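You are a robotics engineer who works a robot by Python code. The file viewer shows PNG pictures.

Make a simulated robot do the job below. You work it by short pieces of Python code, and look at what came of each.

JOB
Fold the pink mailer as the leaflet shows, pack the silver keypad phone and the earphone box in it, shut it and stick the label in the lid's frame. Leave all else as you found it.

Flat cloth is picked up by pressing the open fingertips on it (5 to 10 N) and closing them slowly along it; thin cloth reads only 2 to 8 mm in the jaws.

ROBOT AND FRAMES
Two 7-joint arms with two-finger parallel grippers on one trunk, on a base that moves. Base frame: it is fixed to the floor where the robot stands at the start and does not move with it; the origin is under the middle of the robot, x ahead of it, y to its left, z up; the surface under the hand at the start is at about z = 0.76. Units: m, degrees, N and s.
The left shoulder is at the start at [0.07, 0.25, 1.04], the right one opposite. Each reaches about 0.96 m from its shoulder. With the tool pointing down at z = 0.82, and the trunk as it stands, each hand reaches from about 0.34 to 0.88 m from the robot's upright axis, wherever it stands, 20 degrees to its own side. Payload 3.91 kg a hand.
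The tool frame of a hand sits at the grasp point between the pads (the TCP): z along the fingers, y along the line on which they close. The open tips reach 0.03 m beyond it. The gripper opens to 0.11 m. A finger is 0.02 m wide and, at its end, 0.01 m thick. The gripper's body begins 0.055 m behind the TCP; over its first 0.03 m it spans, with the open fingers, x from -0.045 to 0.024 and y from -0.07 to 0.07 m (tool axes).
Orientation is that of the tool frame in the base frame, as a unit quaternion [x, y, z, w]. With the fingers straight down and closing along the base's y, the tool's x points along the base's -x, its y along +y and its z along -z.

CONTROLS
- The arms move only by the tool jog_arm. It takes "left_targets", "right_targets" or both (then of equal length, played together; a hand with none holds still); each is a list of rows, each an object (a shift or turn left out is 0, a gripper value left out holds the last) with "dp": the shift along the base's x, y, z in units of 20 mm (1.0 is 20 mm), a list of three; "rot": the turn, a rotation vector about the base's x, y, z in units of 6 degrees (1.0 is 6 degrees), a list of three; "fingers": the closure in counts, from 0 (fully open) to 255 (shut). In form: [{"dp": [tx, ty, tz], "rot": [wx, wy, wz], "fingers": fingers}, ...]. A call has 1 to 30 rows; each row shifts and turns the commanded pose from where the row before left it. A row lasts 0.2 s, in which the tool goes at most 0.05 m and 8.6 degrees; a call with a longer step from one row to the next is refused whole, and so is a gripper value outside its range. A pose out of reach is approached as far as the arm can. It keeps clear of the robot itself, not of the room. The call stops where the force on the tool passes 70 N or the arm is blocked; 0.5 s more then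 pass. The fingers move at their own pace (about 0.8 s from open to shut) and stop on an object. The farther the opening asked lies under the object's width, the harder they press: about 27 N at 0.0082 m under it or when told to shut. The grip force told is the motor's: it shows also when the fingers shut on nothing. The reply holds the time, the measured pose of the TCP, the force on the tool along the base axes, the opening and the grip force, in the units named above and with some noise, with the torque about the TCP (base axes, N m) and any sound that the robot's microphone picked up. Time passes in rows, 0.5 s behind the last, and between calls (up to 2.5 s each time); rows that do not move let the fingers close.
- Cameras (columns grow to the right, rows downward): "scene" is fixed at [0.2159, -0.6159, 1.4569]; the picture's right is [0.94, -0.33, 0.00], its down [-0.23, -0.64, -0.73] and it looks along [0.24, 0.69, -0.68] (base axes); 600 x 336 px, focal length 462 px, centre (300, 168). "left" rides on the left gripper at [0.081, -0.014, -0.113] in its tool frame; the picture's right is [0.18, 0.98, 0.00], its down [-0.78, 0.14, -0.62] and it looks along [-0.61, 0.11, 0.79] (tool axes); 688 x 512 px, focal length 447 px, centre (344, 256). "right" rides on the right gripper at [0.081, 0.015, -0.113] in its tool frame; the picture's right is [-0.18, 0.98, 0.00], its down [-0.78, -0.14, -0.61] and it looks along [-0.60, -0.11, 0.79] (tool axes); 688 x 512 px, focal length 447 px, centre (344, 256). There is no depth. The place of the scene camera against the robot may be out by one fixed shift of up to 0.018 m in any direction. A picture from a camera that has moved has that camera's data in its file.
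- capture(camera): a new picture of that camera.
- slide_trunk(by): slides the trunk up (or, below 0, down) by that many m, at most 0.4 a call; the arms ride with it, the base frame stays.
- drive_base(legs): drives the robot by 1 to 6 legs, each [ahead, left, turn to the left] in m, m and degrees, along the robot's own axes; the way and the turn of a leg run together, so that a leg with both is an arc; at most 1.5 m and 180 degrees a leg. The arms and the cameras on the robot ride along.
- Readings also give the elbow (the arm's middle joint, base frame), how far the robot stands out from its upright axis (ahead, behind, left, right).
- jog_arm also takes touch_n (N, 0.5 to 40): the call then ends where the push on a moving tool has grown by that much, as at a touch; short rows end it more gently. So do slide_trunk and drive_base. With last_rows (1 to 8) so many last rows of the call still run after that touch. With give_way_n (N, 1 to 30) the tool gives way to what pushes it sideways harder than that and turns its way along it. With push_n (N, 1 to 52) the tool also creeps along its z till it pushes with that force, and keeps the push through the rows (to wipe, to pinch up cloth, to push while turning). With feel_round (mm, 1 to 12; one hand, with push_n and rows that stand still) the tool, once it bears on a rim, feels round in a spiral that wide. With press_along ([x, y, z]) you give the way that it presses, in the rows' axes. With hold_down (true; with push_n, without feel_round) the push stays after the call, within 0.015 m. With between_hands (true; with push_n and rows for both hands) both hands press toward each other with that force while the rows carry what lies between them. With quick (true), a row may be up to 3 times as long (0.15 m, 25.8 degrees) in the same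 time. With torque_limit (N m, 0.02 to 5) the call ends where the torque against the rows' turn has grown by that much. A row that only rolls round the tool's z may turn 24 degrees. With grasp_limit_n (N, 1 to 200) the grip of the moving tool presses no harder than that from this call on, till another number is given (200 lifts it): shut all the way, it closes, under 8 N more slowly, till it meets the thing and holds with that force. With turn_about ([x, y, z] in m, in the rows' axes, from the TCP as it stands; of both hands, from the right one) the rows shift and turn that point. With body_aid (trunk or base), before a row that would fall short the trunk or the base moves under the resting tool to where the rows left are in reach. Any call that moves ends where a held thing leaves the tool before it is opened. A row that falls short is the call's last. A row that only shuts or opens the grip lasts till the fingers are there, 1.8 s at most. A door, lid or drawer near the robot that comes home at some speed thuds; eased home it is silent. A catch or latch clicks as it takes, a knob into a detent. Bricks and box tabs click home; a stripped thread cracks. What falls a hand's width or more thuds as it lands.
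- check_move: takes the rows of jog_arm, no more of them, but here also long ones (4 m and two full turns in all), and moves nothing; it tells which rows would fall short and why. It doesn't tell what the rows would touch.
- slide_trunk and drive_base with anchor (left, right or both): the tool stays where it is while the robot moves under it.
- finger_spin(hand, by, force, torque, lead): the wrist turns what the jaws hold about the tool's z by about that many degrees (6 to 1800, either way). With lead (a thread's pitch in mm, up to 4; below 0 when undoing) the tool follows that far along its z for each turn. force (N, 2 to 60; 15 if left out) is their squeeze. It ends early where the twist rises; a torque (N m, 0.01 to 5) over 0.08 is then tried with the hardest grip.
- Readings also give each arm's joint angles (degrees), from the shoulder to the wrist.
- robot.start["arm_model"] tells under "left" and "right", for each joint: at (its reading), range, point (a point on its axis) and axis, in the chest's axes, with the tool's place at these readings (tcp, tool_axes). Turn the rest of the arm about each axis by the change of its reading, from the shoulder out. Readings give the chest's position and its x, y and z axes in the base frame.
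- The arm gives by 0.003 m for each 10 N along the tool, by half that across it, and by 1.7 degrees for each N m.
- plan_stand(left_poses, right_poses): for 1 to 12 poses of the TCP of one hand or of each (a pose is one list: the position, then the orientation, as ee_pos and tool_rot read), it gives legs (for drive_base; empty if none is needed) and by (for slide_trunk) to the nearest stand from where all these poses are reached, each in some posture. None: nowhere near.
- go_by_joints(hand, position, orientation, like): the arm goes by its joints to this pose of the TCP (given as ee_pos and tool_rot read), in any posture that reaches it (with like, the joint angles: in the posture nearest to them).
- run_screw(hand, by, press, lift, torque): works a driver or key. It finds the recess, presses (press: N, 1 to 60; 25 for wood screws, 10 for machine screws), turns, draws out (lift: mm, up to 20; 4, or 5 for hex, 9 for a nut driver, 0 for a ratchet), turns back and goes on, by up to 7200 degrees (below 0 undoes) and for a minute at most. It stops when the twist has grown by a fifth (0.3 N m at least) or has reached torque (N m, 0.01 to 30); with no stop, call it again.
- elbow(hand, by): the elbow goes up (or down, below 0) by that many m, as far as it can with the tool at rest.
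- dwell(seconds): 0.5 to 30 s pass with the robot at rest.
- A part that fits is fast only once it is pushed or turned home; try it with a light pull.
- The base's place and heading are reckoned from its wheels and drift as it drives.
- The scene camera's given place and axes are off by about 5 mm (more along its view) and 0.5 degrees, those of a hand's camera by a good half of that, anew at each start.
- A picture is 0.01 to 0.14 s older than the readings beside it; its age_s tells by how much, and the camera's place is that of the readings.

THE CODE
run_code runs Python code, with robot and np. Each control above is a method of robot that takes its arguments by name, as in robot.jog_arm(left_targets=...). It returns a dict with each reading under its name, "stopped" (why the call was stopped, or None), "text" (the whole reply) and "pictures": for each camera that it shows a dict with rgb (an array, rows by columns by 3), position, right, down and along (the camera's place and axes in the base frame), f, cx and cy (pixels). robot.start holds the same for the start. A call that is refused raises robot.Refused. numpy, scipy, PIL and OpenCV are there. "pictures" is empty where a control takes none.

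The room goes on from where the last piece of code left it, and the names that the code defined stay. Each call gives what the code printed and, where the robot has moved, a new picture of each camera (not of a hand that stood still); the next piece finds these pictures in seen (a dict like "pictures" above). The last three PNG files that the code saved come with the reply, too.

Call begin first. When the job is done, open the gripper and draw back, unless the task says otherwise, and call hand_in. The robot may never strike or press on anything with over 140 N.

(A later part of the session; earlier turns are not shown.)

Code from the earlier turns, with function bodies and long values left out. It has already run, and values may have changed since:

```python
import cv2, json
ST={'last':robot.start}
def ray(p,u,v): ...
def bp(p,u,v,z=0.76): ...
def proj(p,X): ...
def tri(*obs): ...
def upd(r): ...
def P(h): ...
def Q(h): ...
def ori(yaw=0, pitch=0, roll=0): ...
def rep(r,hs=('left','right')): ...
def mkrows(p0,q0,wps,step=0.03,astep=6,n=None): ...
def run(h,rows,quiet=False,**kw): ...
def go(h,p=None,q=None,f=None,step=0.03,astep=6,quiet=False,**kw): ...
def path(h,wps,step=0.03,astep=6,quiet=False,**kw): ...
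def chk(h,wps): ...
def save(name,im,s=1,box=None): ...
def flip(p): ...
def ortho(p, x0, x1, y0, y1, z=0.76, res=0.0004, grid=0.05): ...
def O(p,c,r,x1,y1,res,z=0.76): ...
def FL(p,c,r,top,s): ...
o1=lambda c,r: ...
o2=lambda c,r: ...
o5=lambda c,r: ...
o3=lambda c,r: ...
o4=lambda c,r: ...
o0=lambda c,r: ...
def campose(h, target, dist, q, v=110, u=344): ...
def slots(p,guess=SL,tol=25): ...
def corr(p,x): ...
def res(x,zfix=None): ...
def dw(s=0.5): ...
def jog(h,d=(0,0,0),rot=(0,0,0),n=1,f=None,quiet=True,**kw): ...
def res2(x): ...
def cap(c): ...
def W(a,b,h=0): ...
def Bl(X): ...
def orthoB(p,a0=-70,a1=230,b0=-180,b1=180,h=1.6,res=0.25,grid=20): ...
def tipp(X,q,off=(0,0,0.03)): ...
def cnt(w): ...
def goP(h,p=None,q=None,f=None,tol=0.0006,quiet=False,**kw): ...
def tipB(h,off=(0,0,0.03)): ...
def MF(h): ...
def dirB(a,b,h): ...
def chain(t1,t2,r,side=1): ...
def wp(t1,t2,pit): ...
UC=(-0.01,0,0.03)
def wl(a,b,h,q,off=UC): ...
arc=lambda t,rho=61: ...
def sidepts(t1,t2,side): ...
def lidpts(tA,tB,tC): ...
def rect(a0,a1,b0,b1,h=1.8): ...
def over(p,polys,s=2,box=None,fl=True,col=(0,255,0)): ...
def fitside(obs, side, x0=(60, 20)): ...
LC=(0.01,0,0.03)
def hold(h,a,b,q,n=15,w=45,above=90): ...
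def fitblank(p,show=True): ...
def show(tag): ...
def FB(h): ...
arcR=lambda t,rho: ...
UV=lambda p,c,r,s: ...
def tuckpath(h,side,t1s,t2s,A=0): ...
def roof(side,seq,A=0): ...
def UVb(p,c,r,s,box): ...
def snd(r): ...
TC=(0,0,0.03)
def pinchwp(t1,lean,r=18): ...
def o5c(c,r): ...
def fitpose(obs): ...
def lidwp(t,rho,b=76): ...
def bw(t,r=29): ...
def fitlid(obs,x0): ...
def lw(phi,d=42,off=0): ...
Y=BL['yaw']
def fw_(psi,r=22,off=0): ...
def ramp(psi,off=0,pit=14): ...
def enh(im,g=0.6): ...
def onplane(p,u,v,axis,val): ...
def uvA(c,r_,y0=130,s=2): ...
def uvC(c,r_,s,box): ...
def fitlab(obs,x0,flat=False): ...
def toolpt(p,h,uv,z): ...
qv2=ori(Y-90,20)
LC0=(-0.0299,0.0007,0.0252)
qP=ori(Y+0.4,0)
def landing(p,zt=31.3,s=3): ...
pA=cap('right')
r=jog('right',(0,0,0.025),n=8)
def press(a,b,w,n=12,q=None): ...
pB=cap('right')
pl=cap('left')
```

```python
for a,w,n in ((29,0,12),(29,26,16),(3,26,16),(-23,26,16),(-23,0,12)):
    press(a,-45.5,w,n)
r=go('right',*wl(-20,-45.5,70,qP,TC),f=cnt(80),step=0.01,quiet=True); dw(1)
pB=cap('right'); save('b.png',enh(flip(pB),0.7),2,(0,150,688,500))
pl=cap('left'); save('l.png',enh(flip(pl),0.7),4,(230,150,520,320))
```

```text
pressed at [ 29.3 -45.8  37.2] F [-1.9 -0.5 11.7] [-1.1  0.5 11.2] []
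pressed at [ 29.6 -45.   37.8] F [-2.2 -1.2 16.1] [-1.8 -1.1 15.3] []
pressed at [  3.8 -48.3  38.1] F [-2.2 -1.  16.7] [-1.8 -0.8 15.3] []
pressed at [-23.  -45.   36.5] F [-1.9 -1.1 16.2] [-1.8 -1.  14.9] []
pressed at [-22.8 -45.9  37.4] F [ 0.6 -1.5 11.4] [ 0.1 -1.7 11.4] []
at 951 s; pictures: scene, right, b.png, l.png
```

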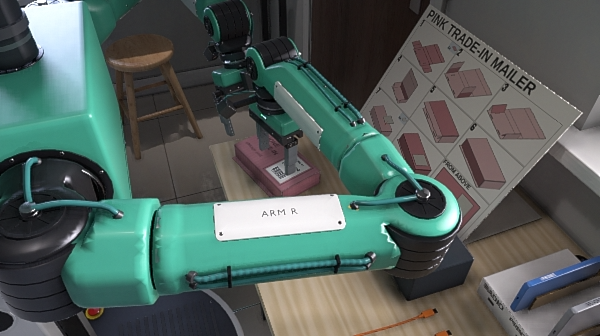

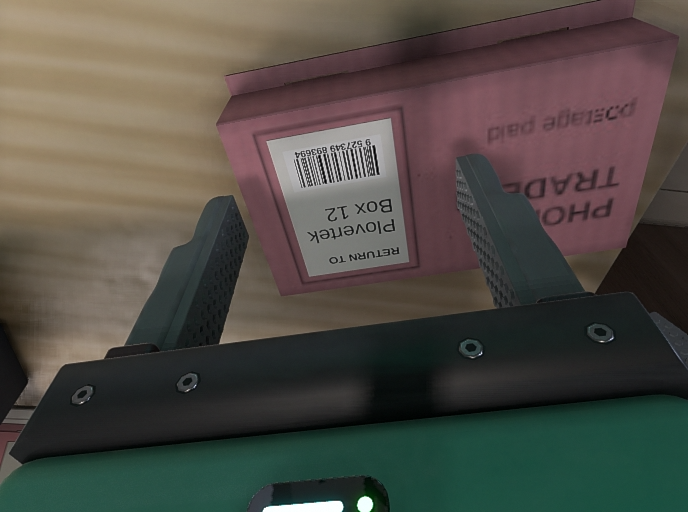

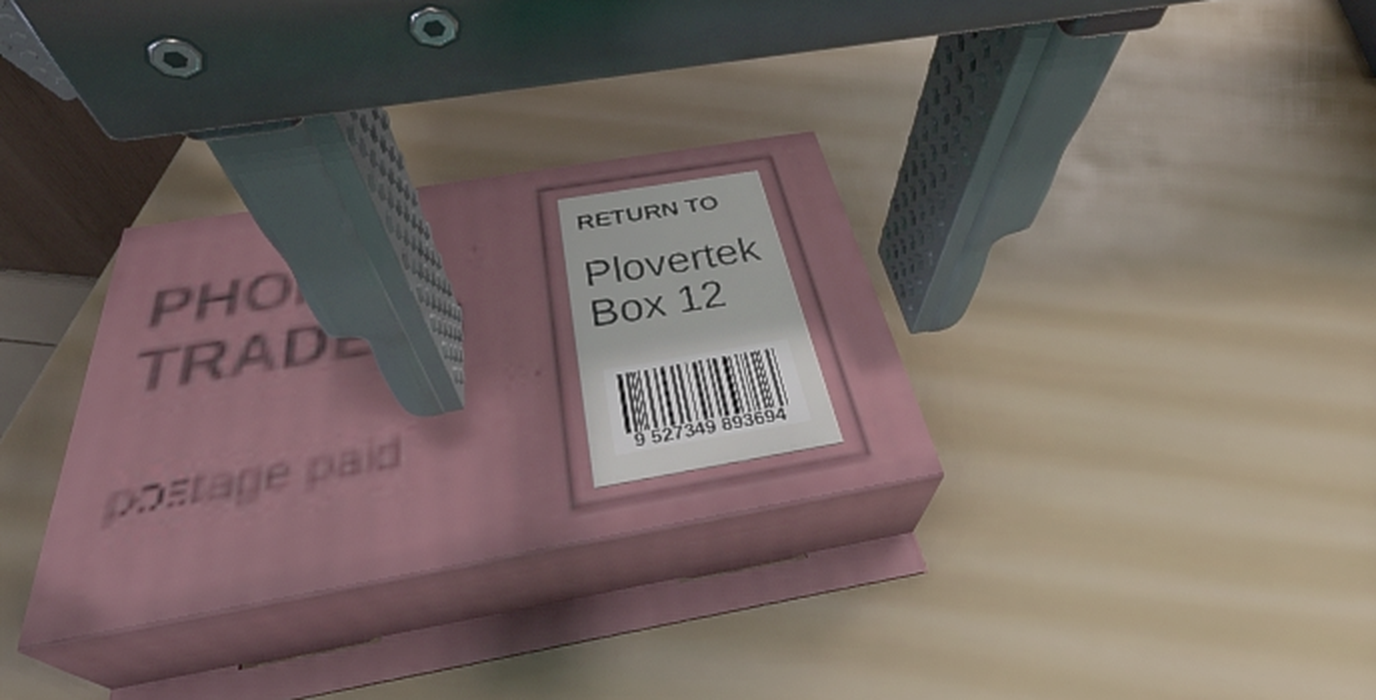

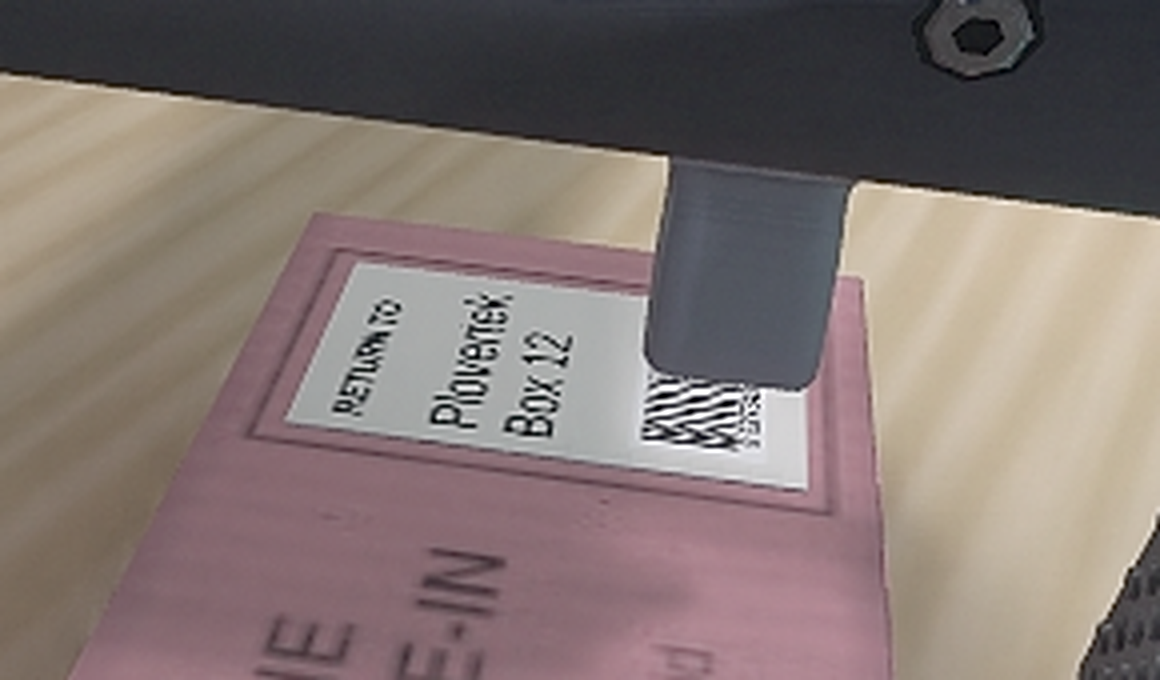

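```python
qv3=ori(Y-90,25)
r=path('left',[wl(3,62,60,qv3,LC)+(cnt(60),),wl(3,58,43,qv3,LC)],step=0.01,quiet=True)
r=jog('left',(0,0,-0.012),n=10,touch_n=3)
r=jog('left',n=8,push_n=12,press_along=[0,0,-1],hold_down=True); print(tipB('left',LC),FB('left'))
r=go('right',*wl(-5,-47,50,qP,TC),f=250,step=0.01,quiet=True); r=jog('right',n=3)
r=go('right',*wl(-5,-47,41,qP,TC),step=0.003,quiet=True)
r=upd(robot.jog_arm(right_targets=[{'dp':[0,0,-0.05]}]*9,touch_n=2))
r=jog('right',n=6,push_n=4); t0=tipB('right',TC); print(t0,FB('right'))
p0=cap('left')
r=jog('right',dirB(1,0,0)*0.005,n=8,push_n=4); print(tipB('right',TC),ST['right_contact_force'],snd(r))
p1=cap('left')
save('l.png',np.vstack([enh(flip(p0),0.7)[150:300,200:560],enh(flip(p1),0.7)[150:300,200:560]]),3.6)
```

```text
t=955.0 stop=stopped in row 6 (left hand): the force on the tool changed by as much as was asked; the commanded pose now lies on the row's line, as far along as the tool got
 l p=[0.4043 0.1489 0.8282] z=[ 0.118 -0.407 -0.906] F=[-0.5, -0.8, 0.0] T=[-0.01, 0.04, 0.01] w=0.0604 g=0.0
[ 3.6034 56.554  36.7009] [-0.3045  0.4864 11.12  ]
[ -4.2655 -47.497   37.0001] [-0.3148  0.4164  3.95  ]
[  0.1105 -47.6541  37.1002] [-3.1, -0.6, 3.6] []
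at 964 s; pictures: scene, right, left, l.png
```

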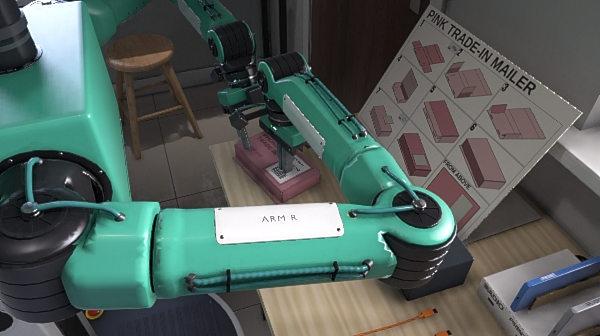

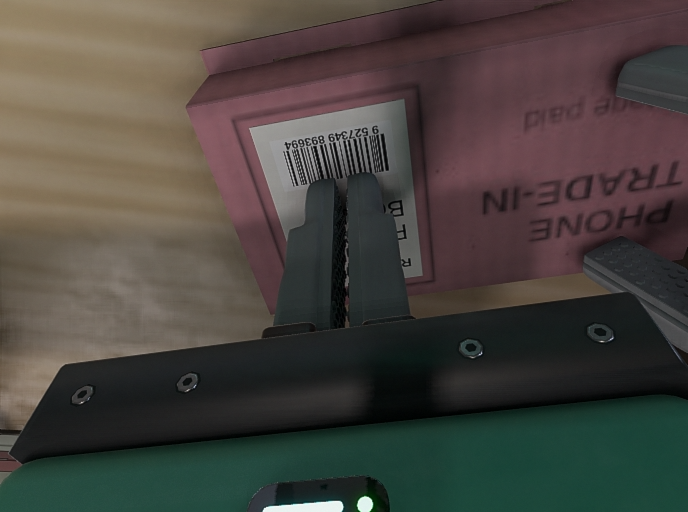

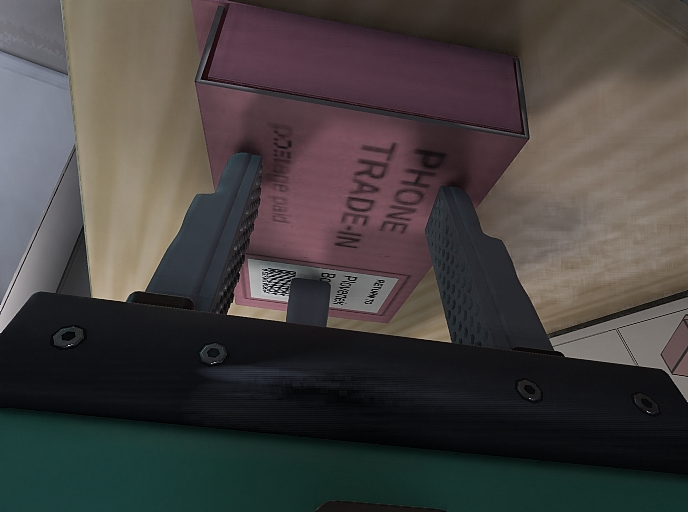

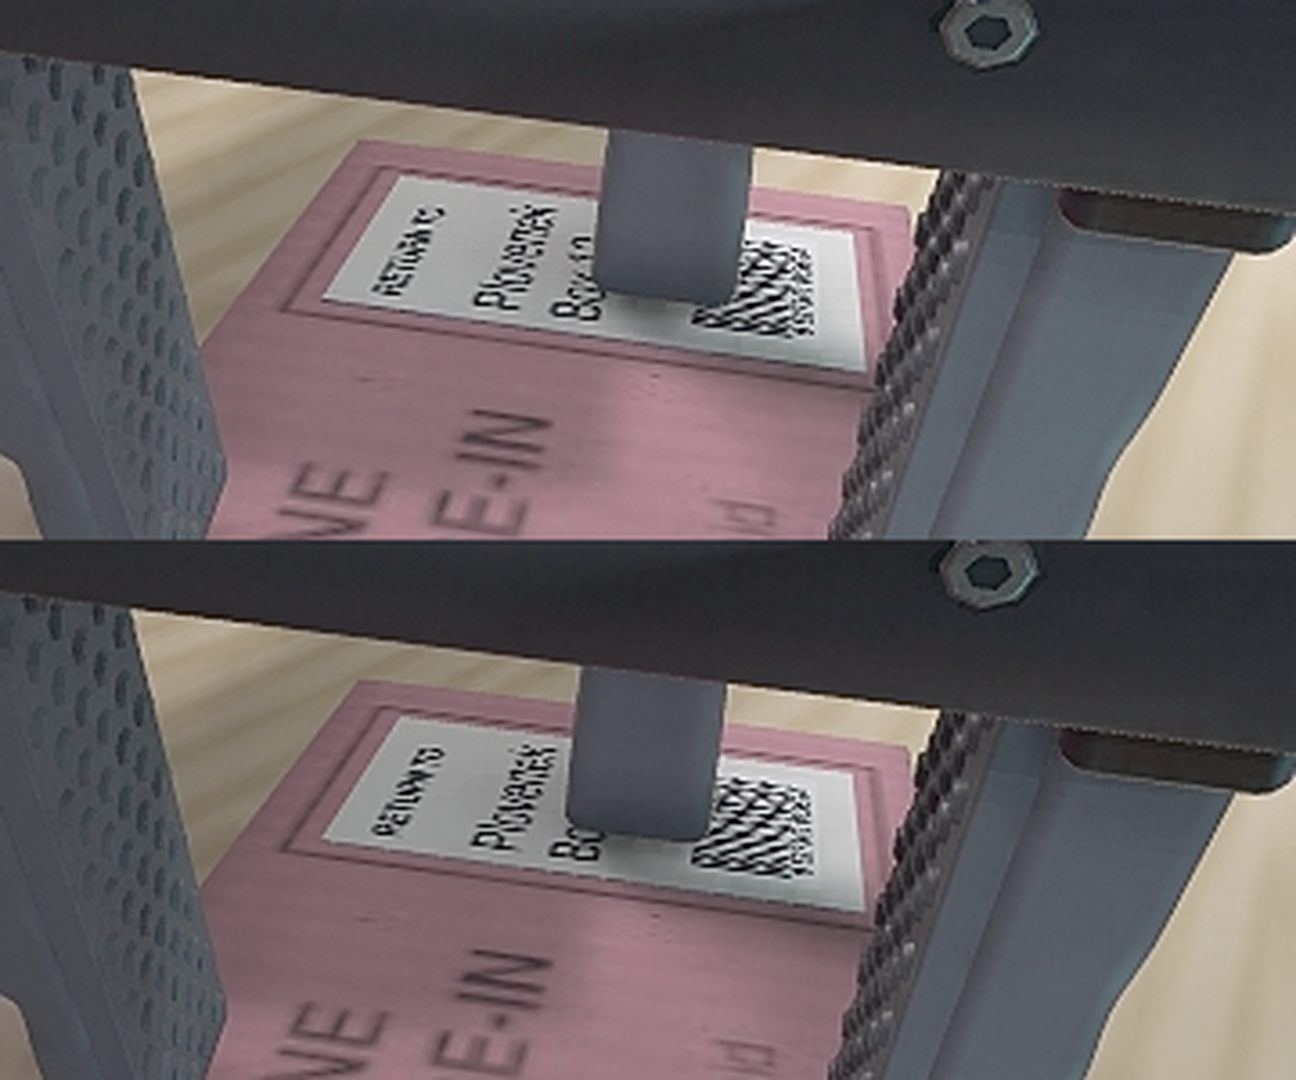

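```python
r=jog('right',(0,0,0.004),n=4); r=jog('right',(0,0,0.025),n=4); print(snd(r))
r=jog('left',(0,0,0.009),n=9); print(snd(r),FB('left')); r=jog('left',(0,0,0.03),n=4); print(snd(r))
r=path('left',[wl(3,90,110,qv2,TC)+(0,)],step=0.02,quiet=True)
q=ori(Y,14)
wps=[wl(-60,-20,80,ori(Y,5),TC),wl(-88,-3,70,ori(Y,12),TC),wl(-72,-3,16,q,UC)]
c=chk('right',wps)
r=path('right',wps,step=0.015); dw(1)
pr=cap('right'); save('r.png',enh(flip(pr),0.65),2.6,(70,190,600,380))
pl=cap('left'); save('l.png',enh(flip(pl),0.75),2,(0,140,688,512))
```

```text
[]
[] [-0.2808  0.8131  0.6   ]
[]
every row is in reach
t=973.6 stop=None
 r p=[0.335  0.0617 0.8017] z=[ 0.231  0.068 -0.971] F=[-0.4, 0.5, 0.2] T=[-0.02, -0.01, 0.0] w=0.0029 g=0.1
at 975 s; pictures: scene, right, left, r.png, l.png
```

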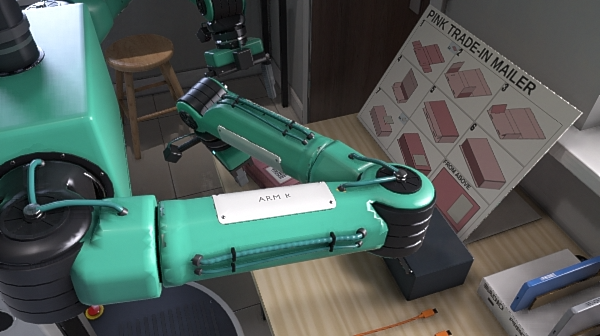

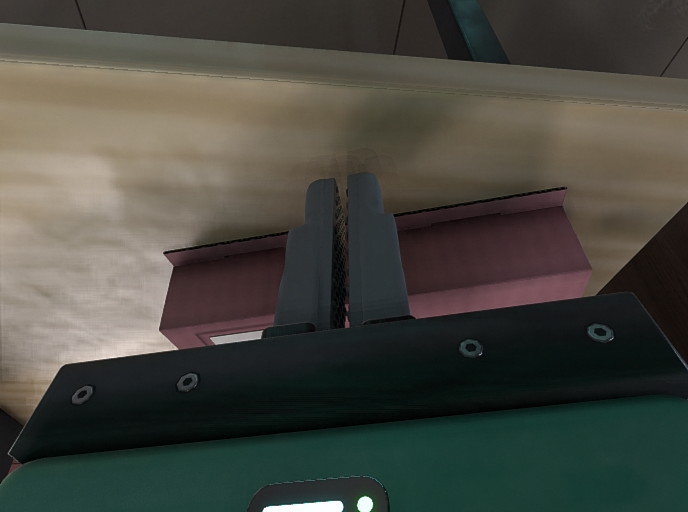

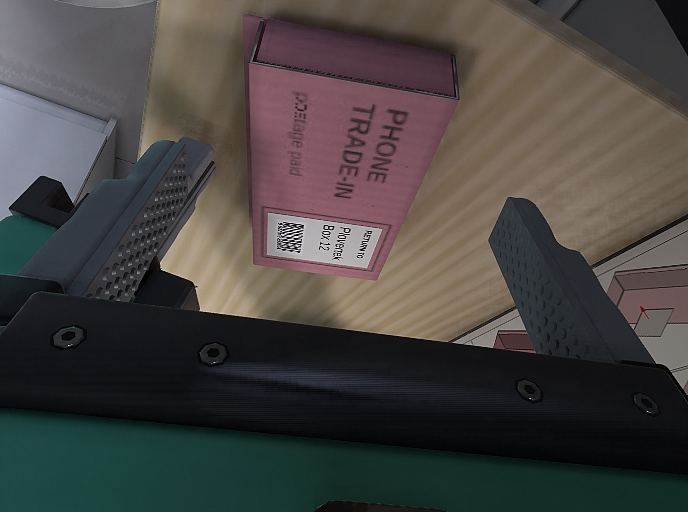

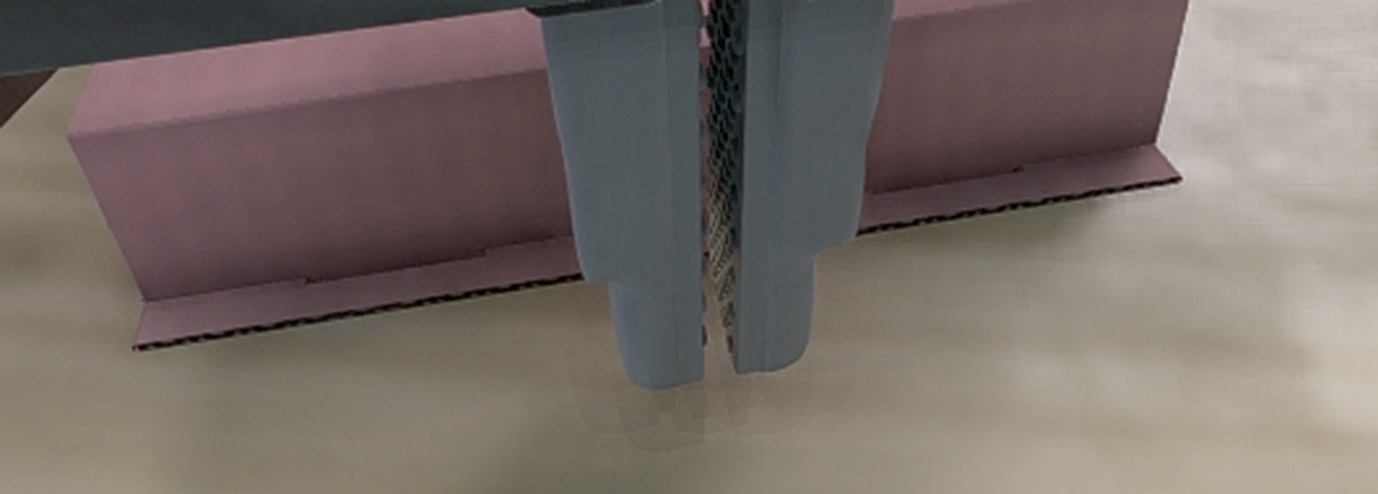

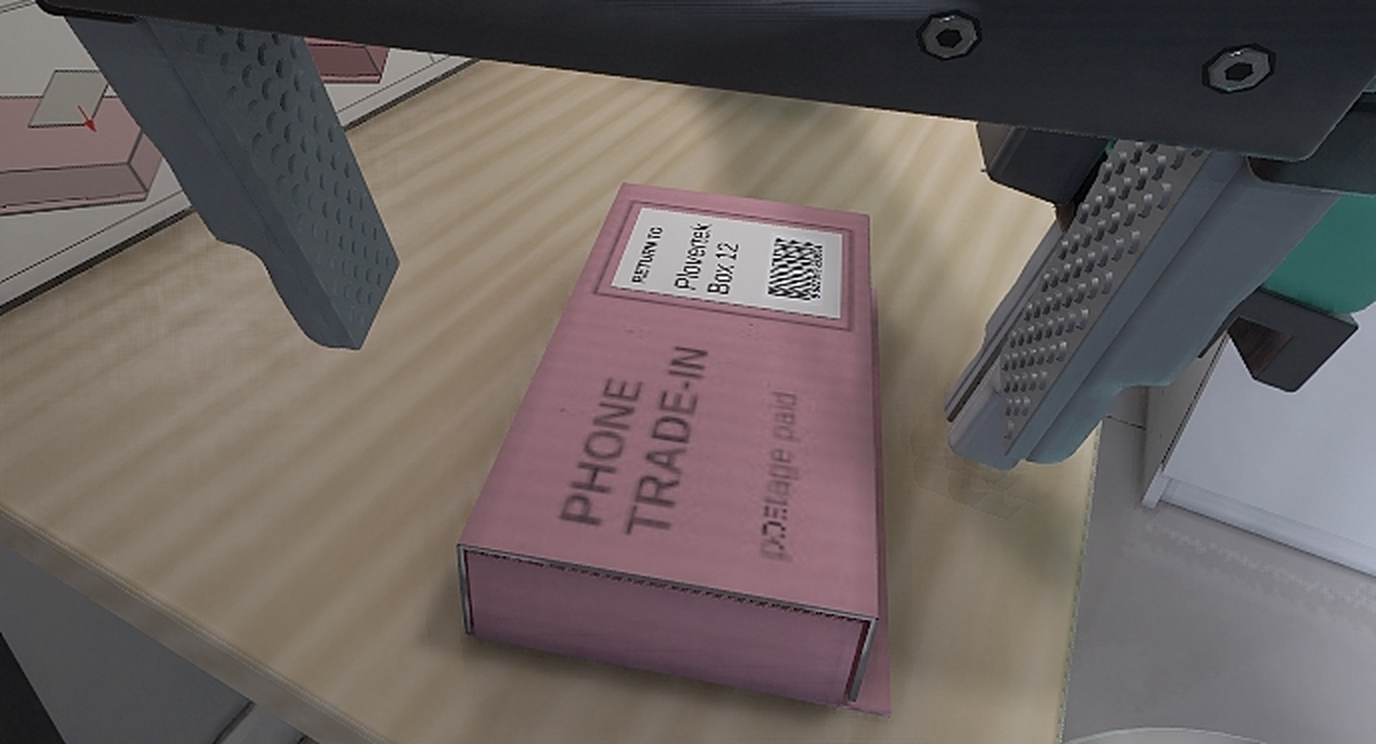

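```python
q1=ori(Y+90,15)
wps=[wl(-92,0,45,ori(Y,8),TC),wl(-88,-110,70,ori(Y+20,5),TC)+(0,),wl(-30,-150,70,ori(Y+70,10),TC),wl(3,-130,45,q1,TC)]
c=chk('right',wps)
r=path('right',wps,step=0.025); dw(0.5)
pr=cap('right'); save('r.png',enh(flip(pr),0.75),2,(0,120,688,440))
wps=[wl(3,-150,110,q1,TC),(np.array([0.42,-0.25,0.97]),ori(20,0)),(np.array([0.41,-0.39,0.98]),ori(0,0))]
c=chk('right',wps); r=path('right',wps,step=0.03)
wps=[(np.array([0.42,0.22,0.97]),ori(Y-90,10))]
c=chk('left',wps); r=path('left',wps,step=0.03)
r=dw(30); print(snd(r))
ps=cap('scene'); pl=cap('left')
s0=robot.start['pictures']['scene']['rgb']
save('s.png',np.vstack([s0,ps['rgb']]),2)
save('l.png',enh(flip(pl),0.75),2,(0,140,688,512))
```

```text
every row is in reach
t=979.1 stop=None
 r p=[ 0.4579 -0.0419  0.8326] z=[-0.079  0.249 -0.965] F=[-0.2, 0.4, 0.3] T=[-0.01, 0.01, -0.01] w=0.1098 g=0.1
every row is in reach
t=985.1 stop=None
 r p=[ 0.4085 -0.3895  0.9848] z=[ 0.     0.002 -1.   ] F=[-0.6, -0.3, 0.5] T=[0.03, 0.01, -0.01] w=0.1098 g=0.0
every row is in reach
t=986.7 stop=None
 l p=[0.4198 0.2201 0.9702] z=[ 0.051 -0.168 -0.985] F=[-0.8, -0.1, -0.2] T=[-0.02, -0.03, -0.02] w=0.1098 g=0.0
[]
at 1017 s; pictures: scene, right, left, r.png, s.png, l.png
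```

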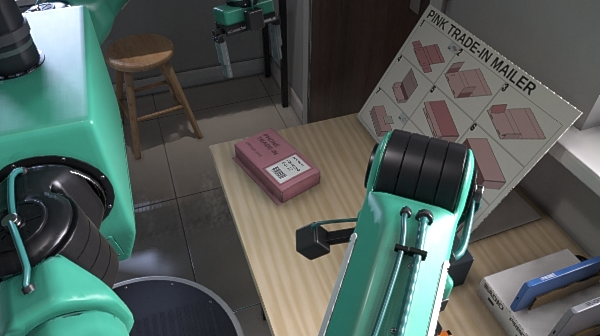

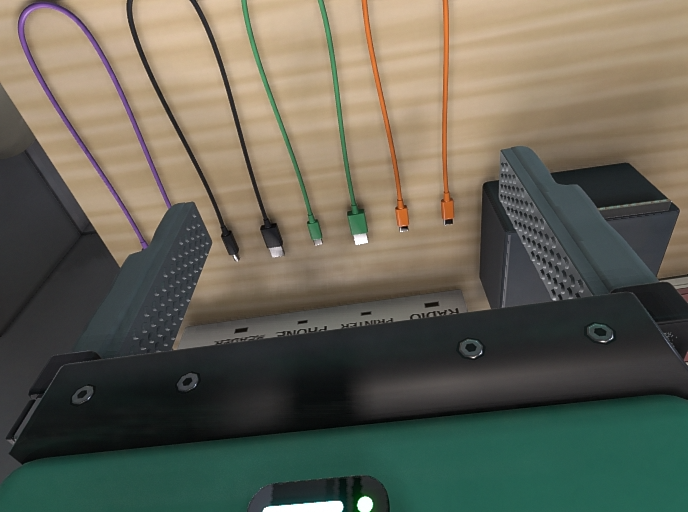

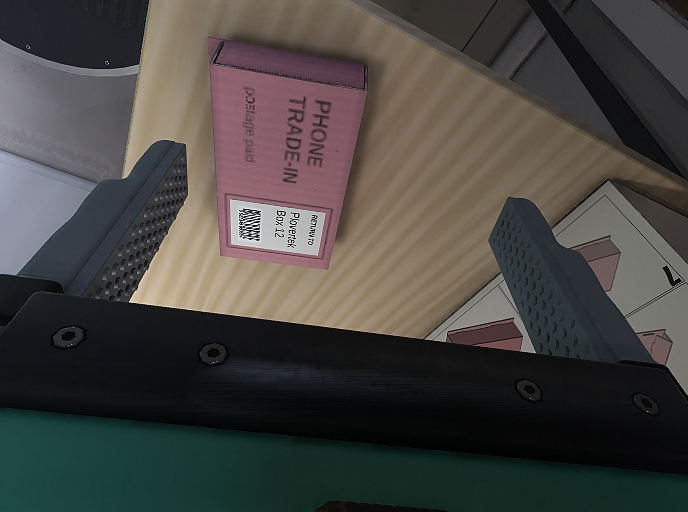

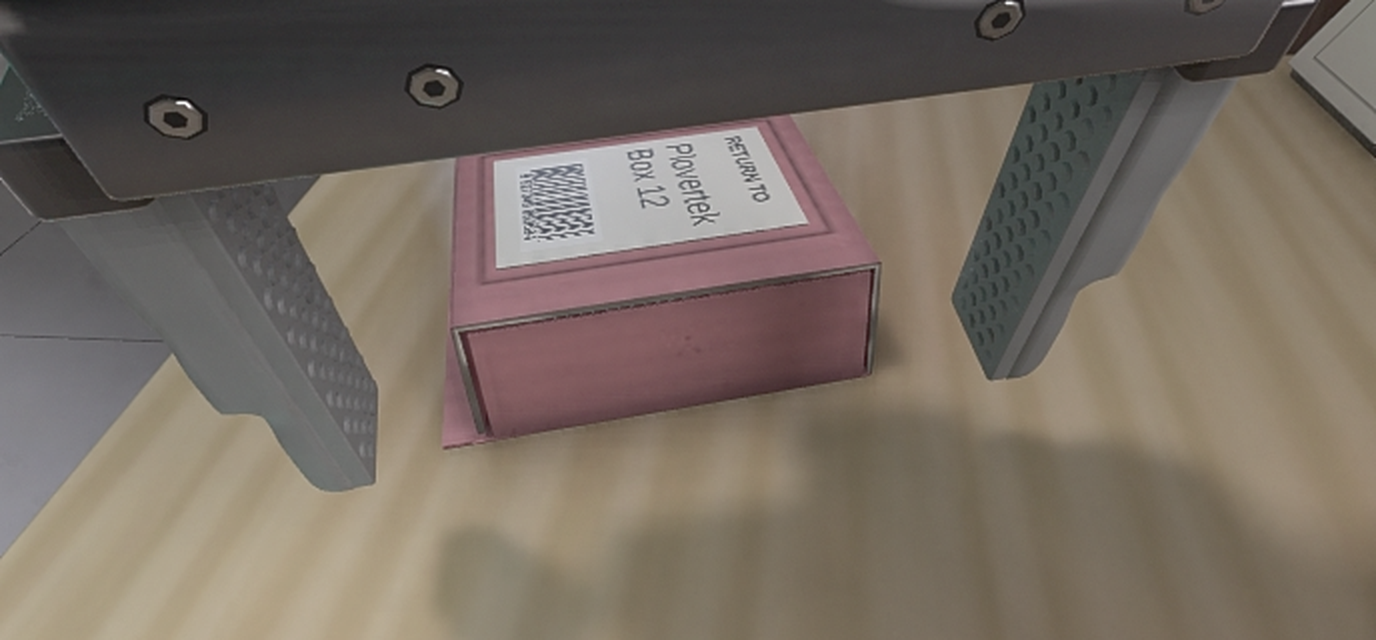

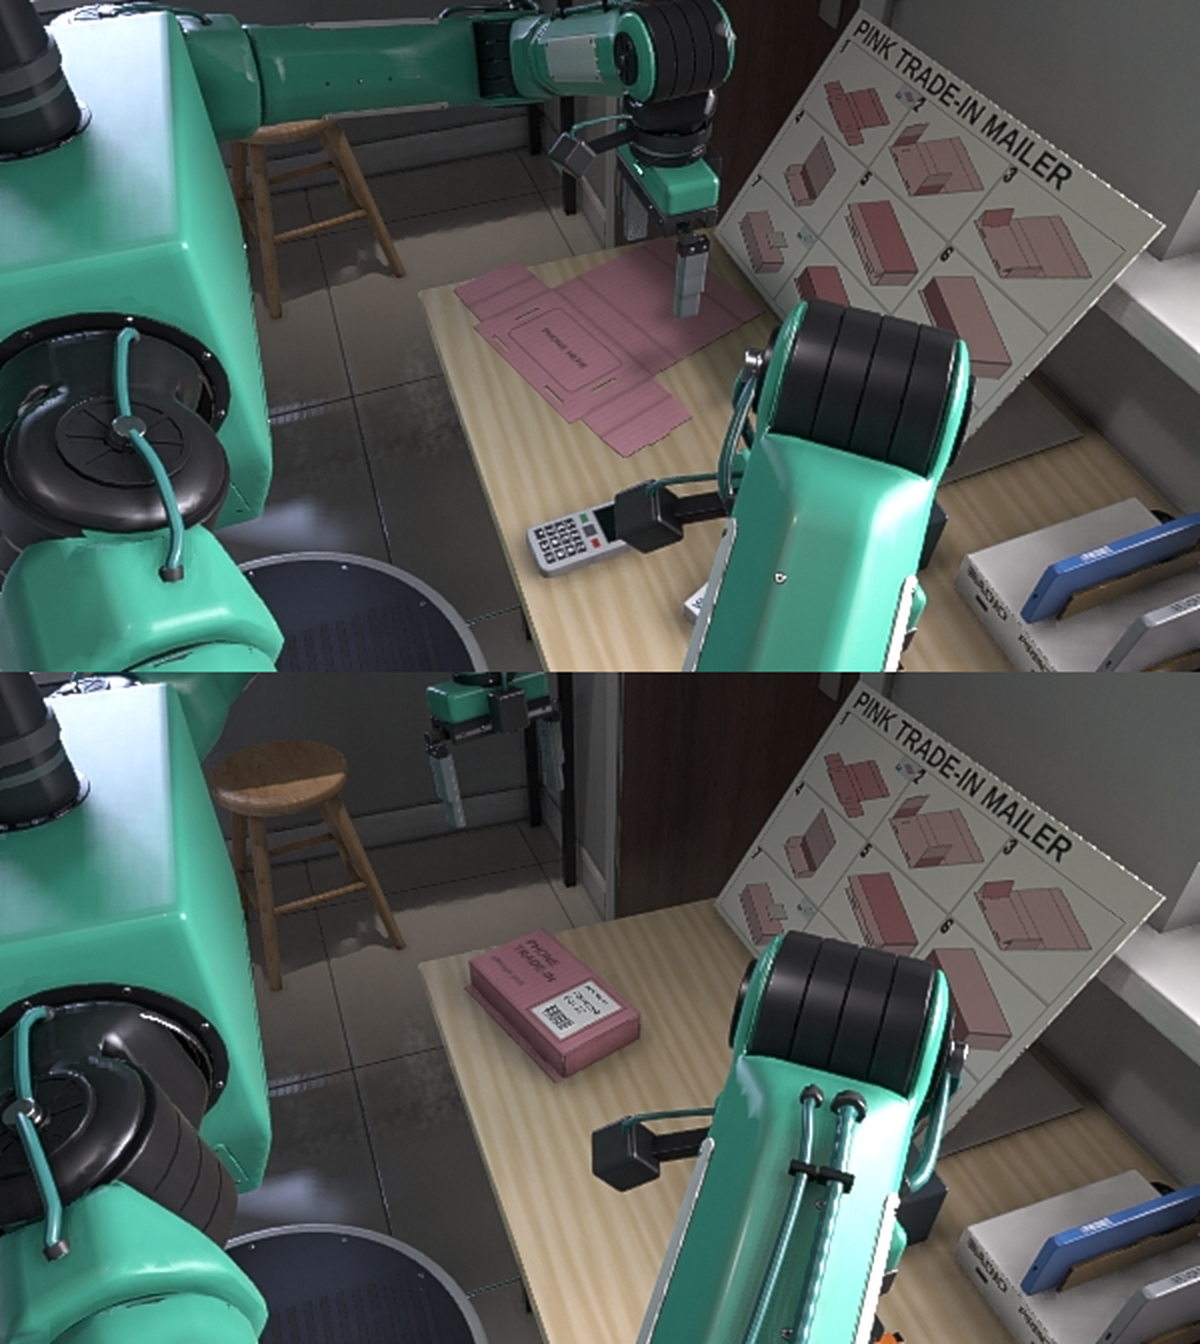

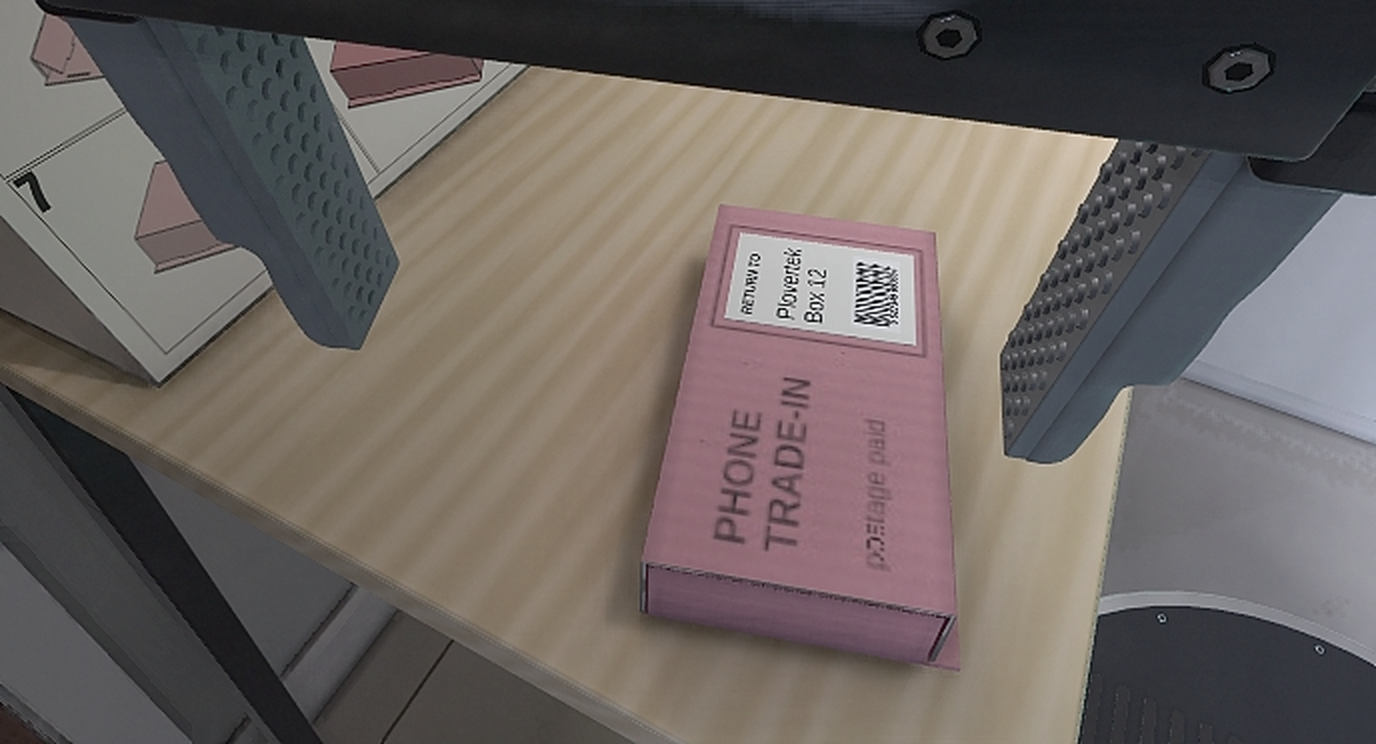

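Request:
hand_in()

```text
Handed in.
```

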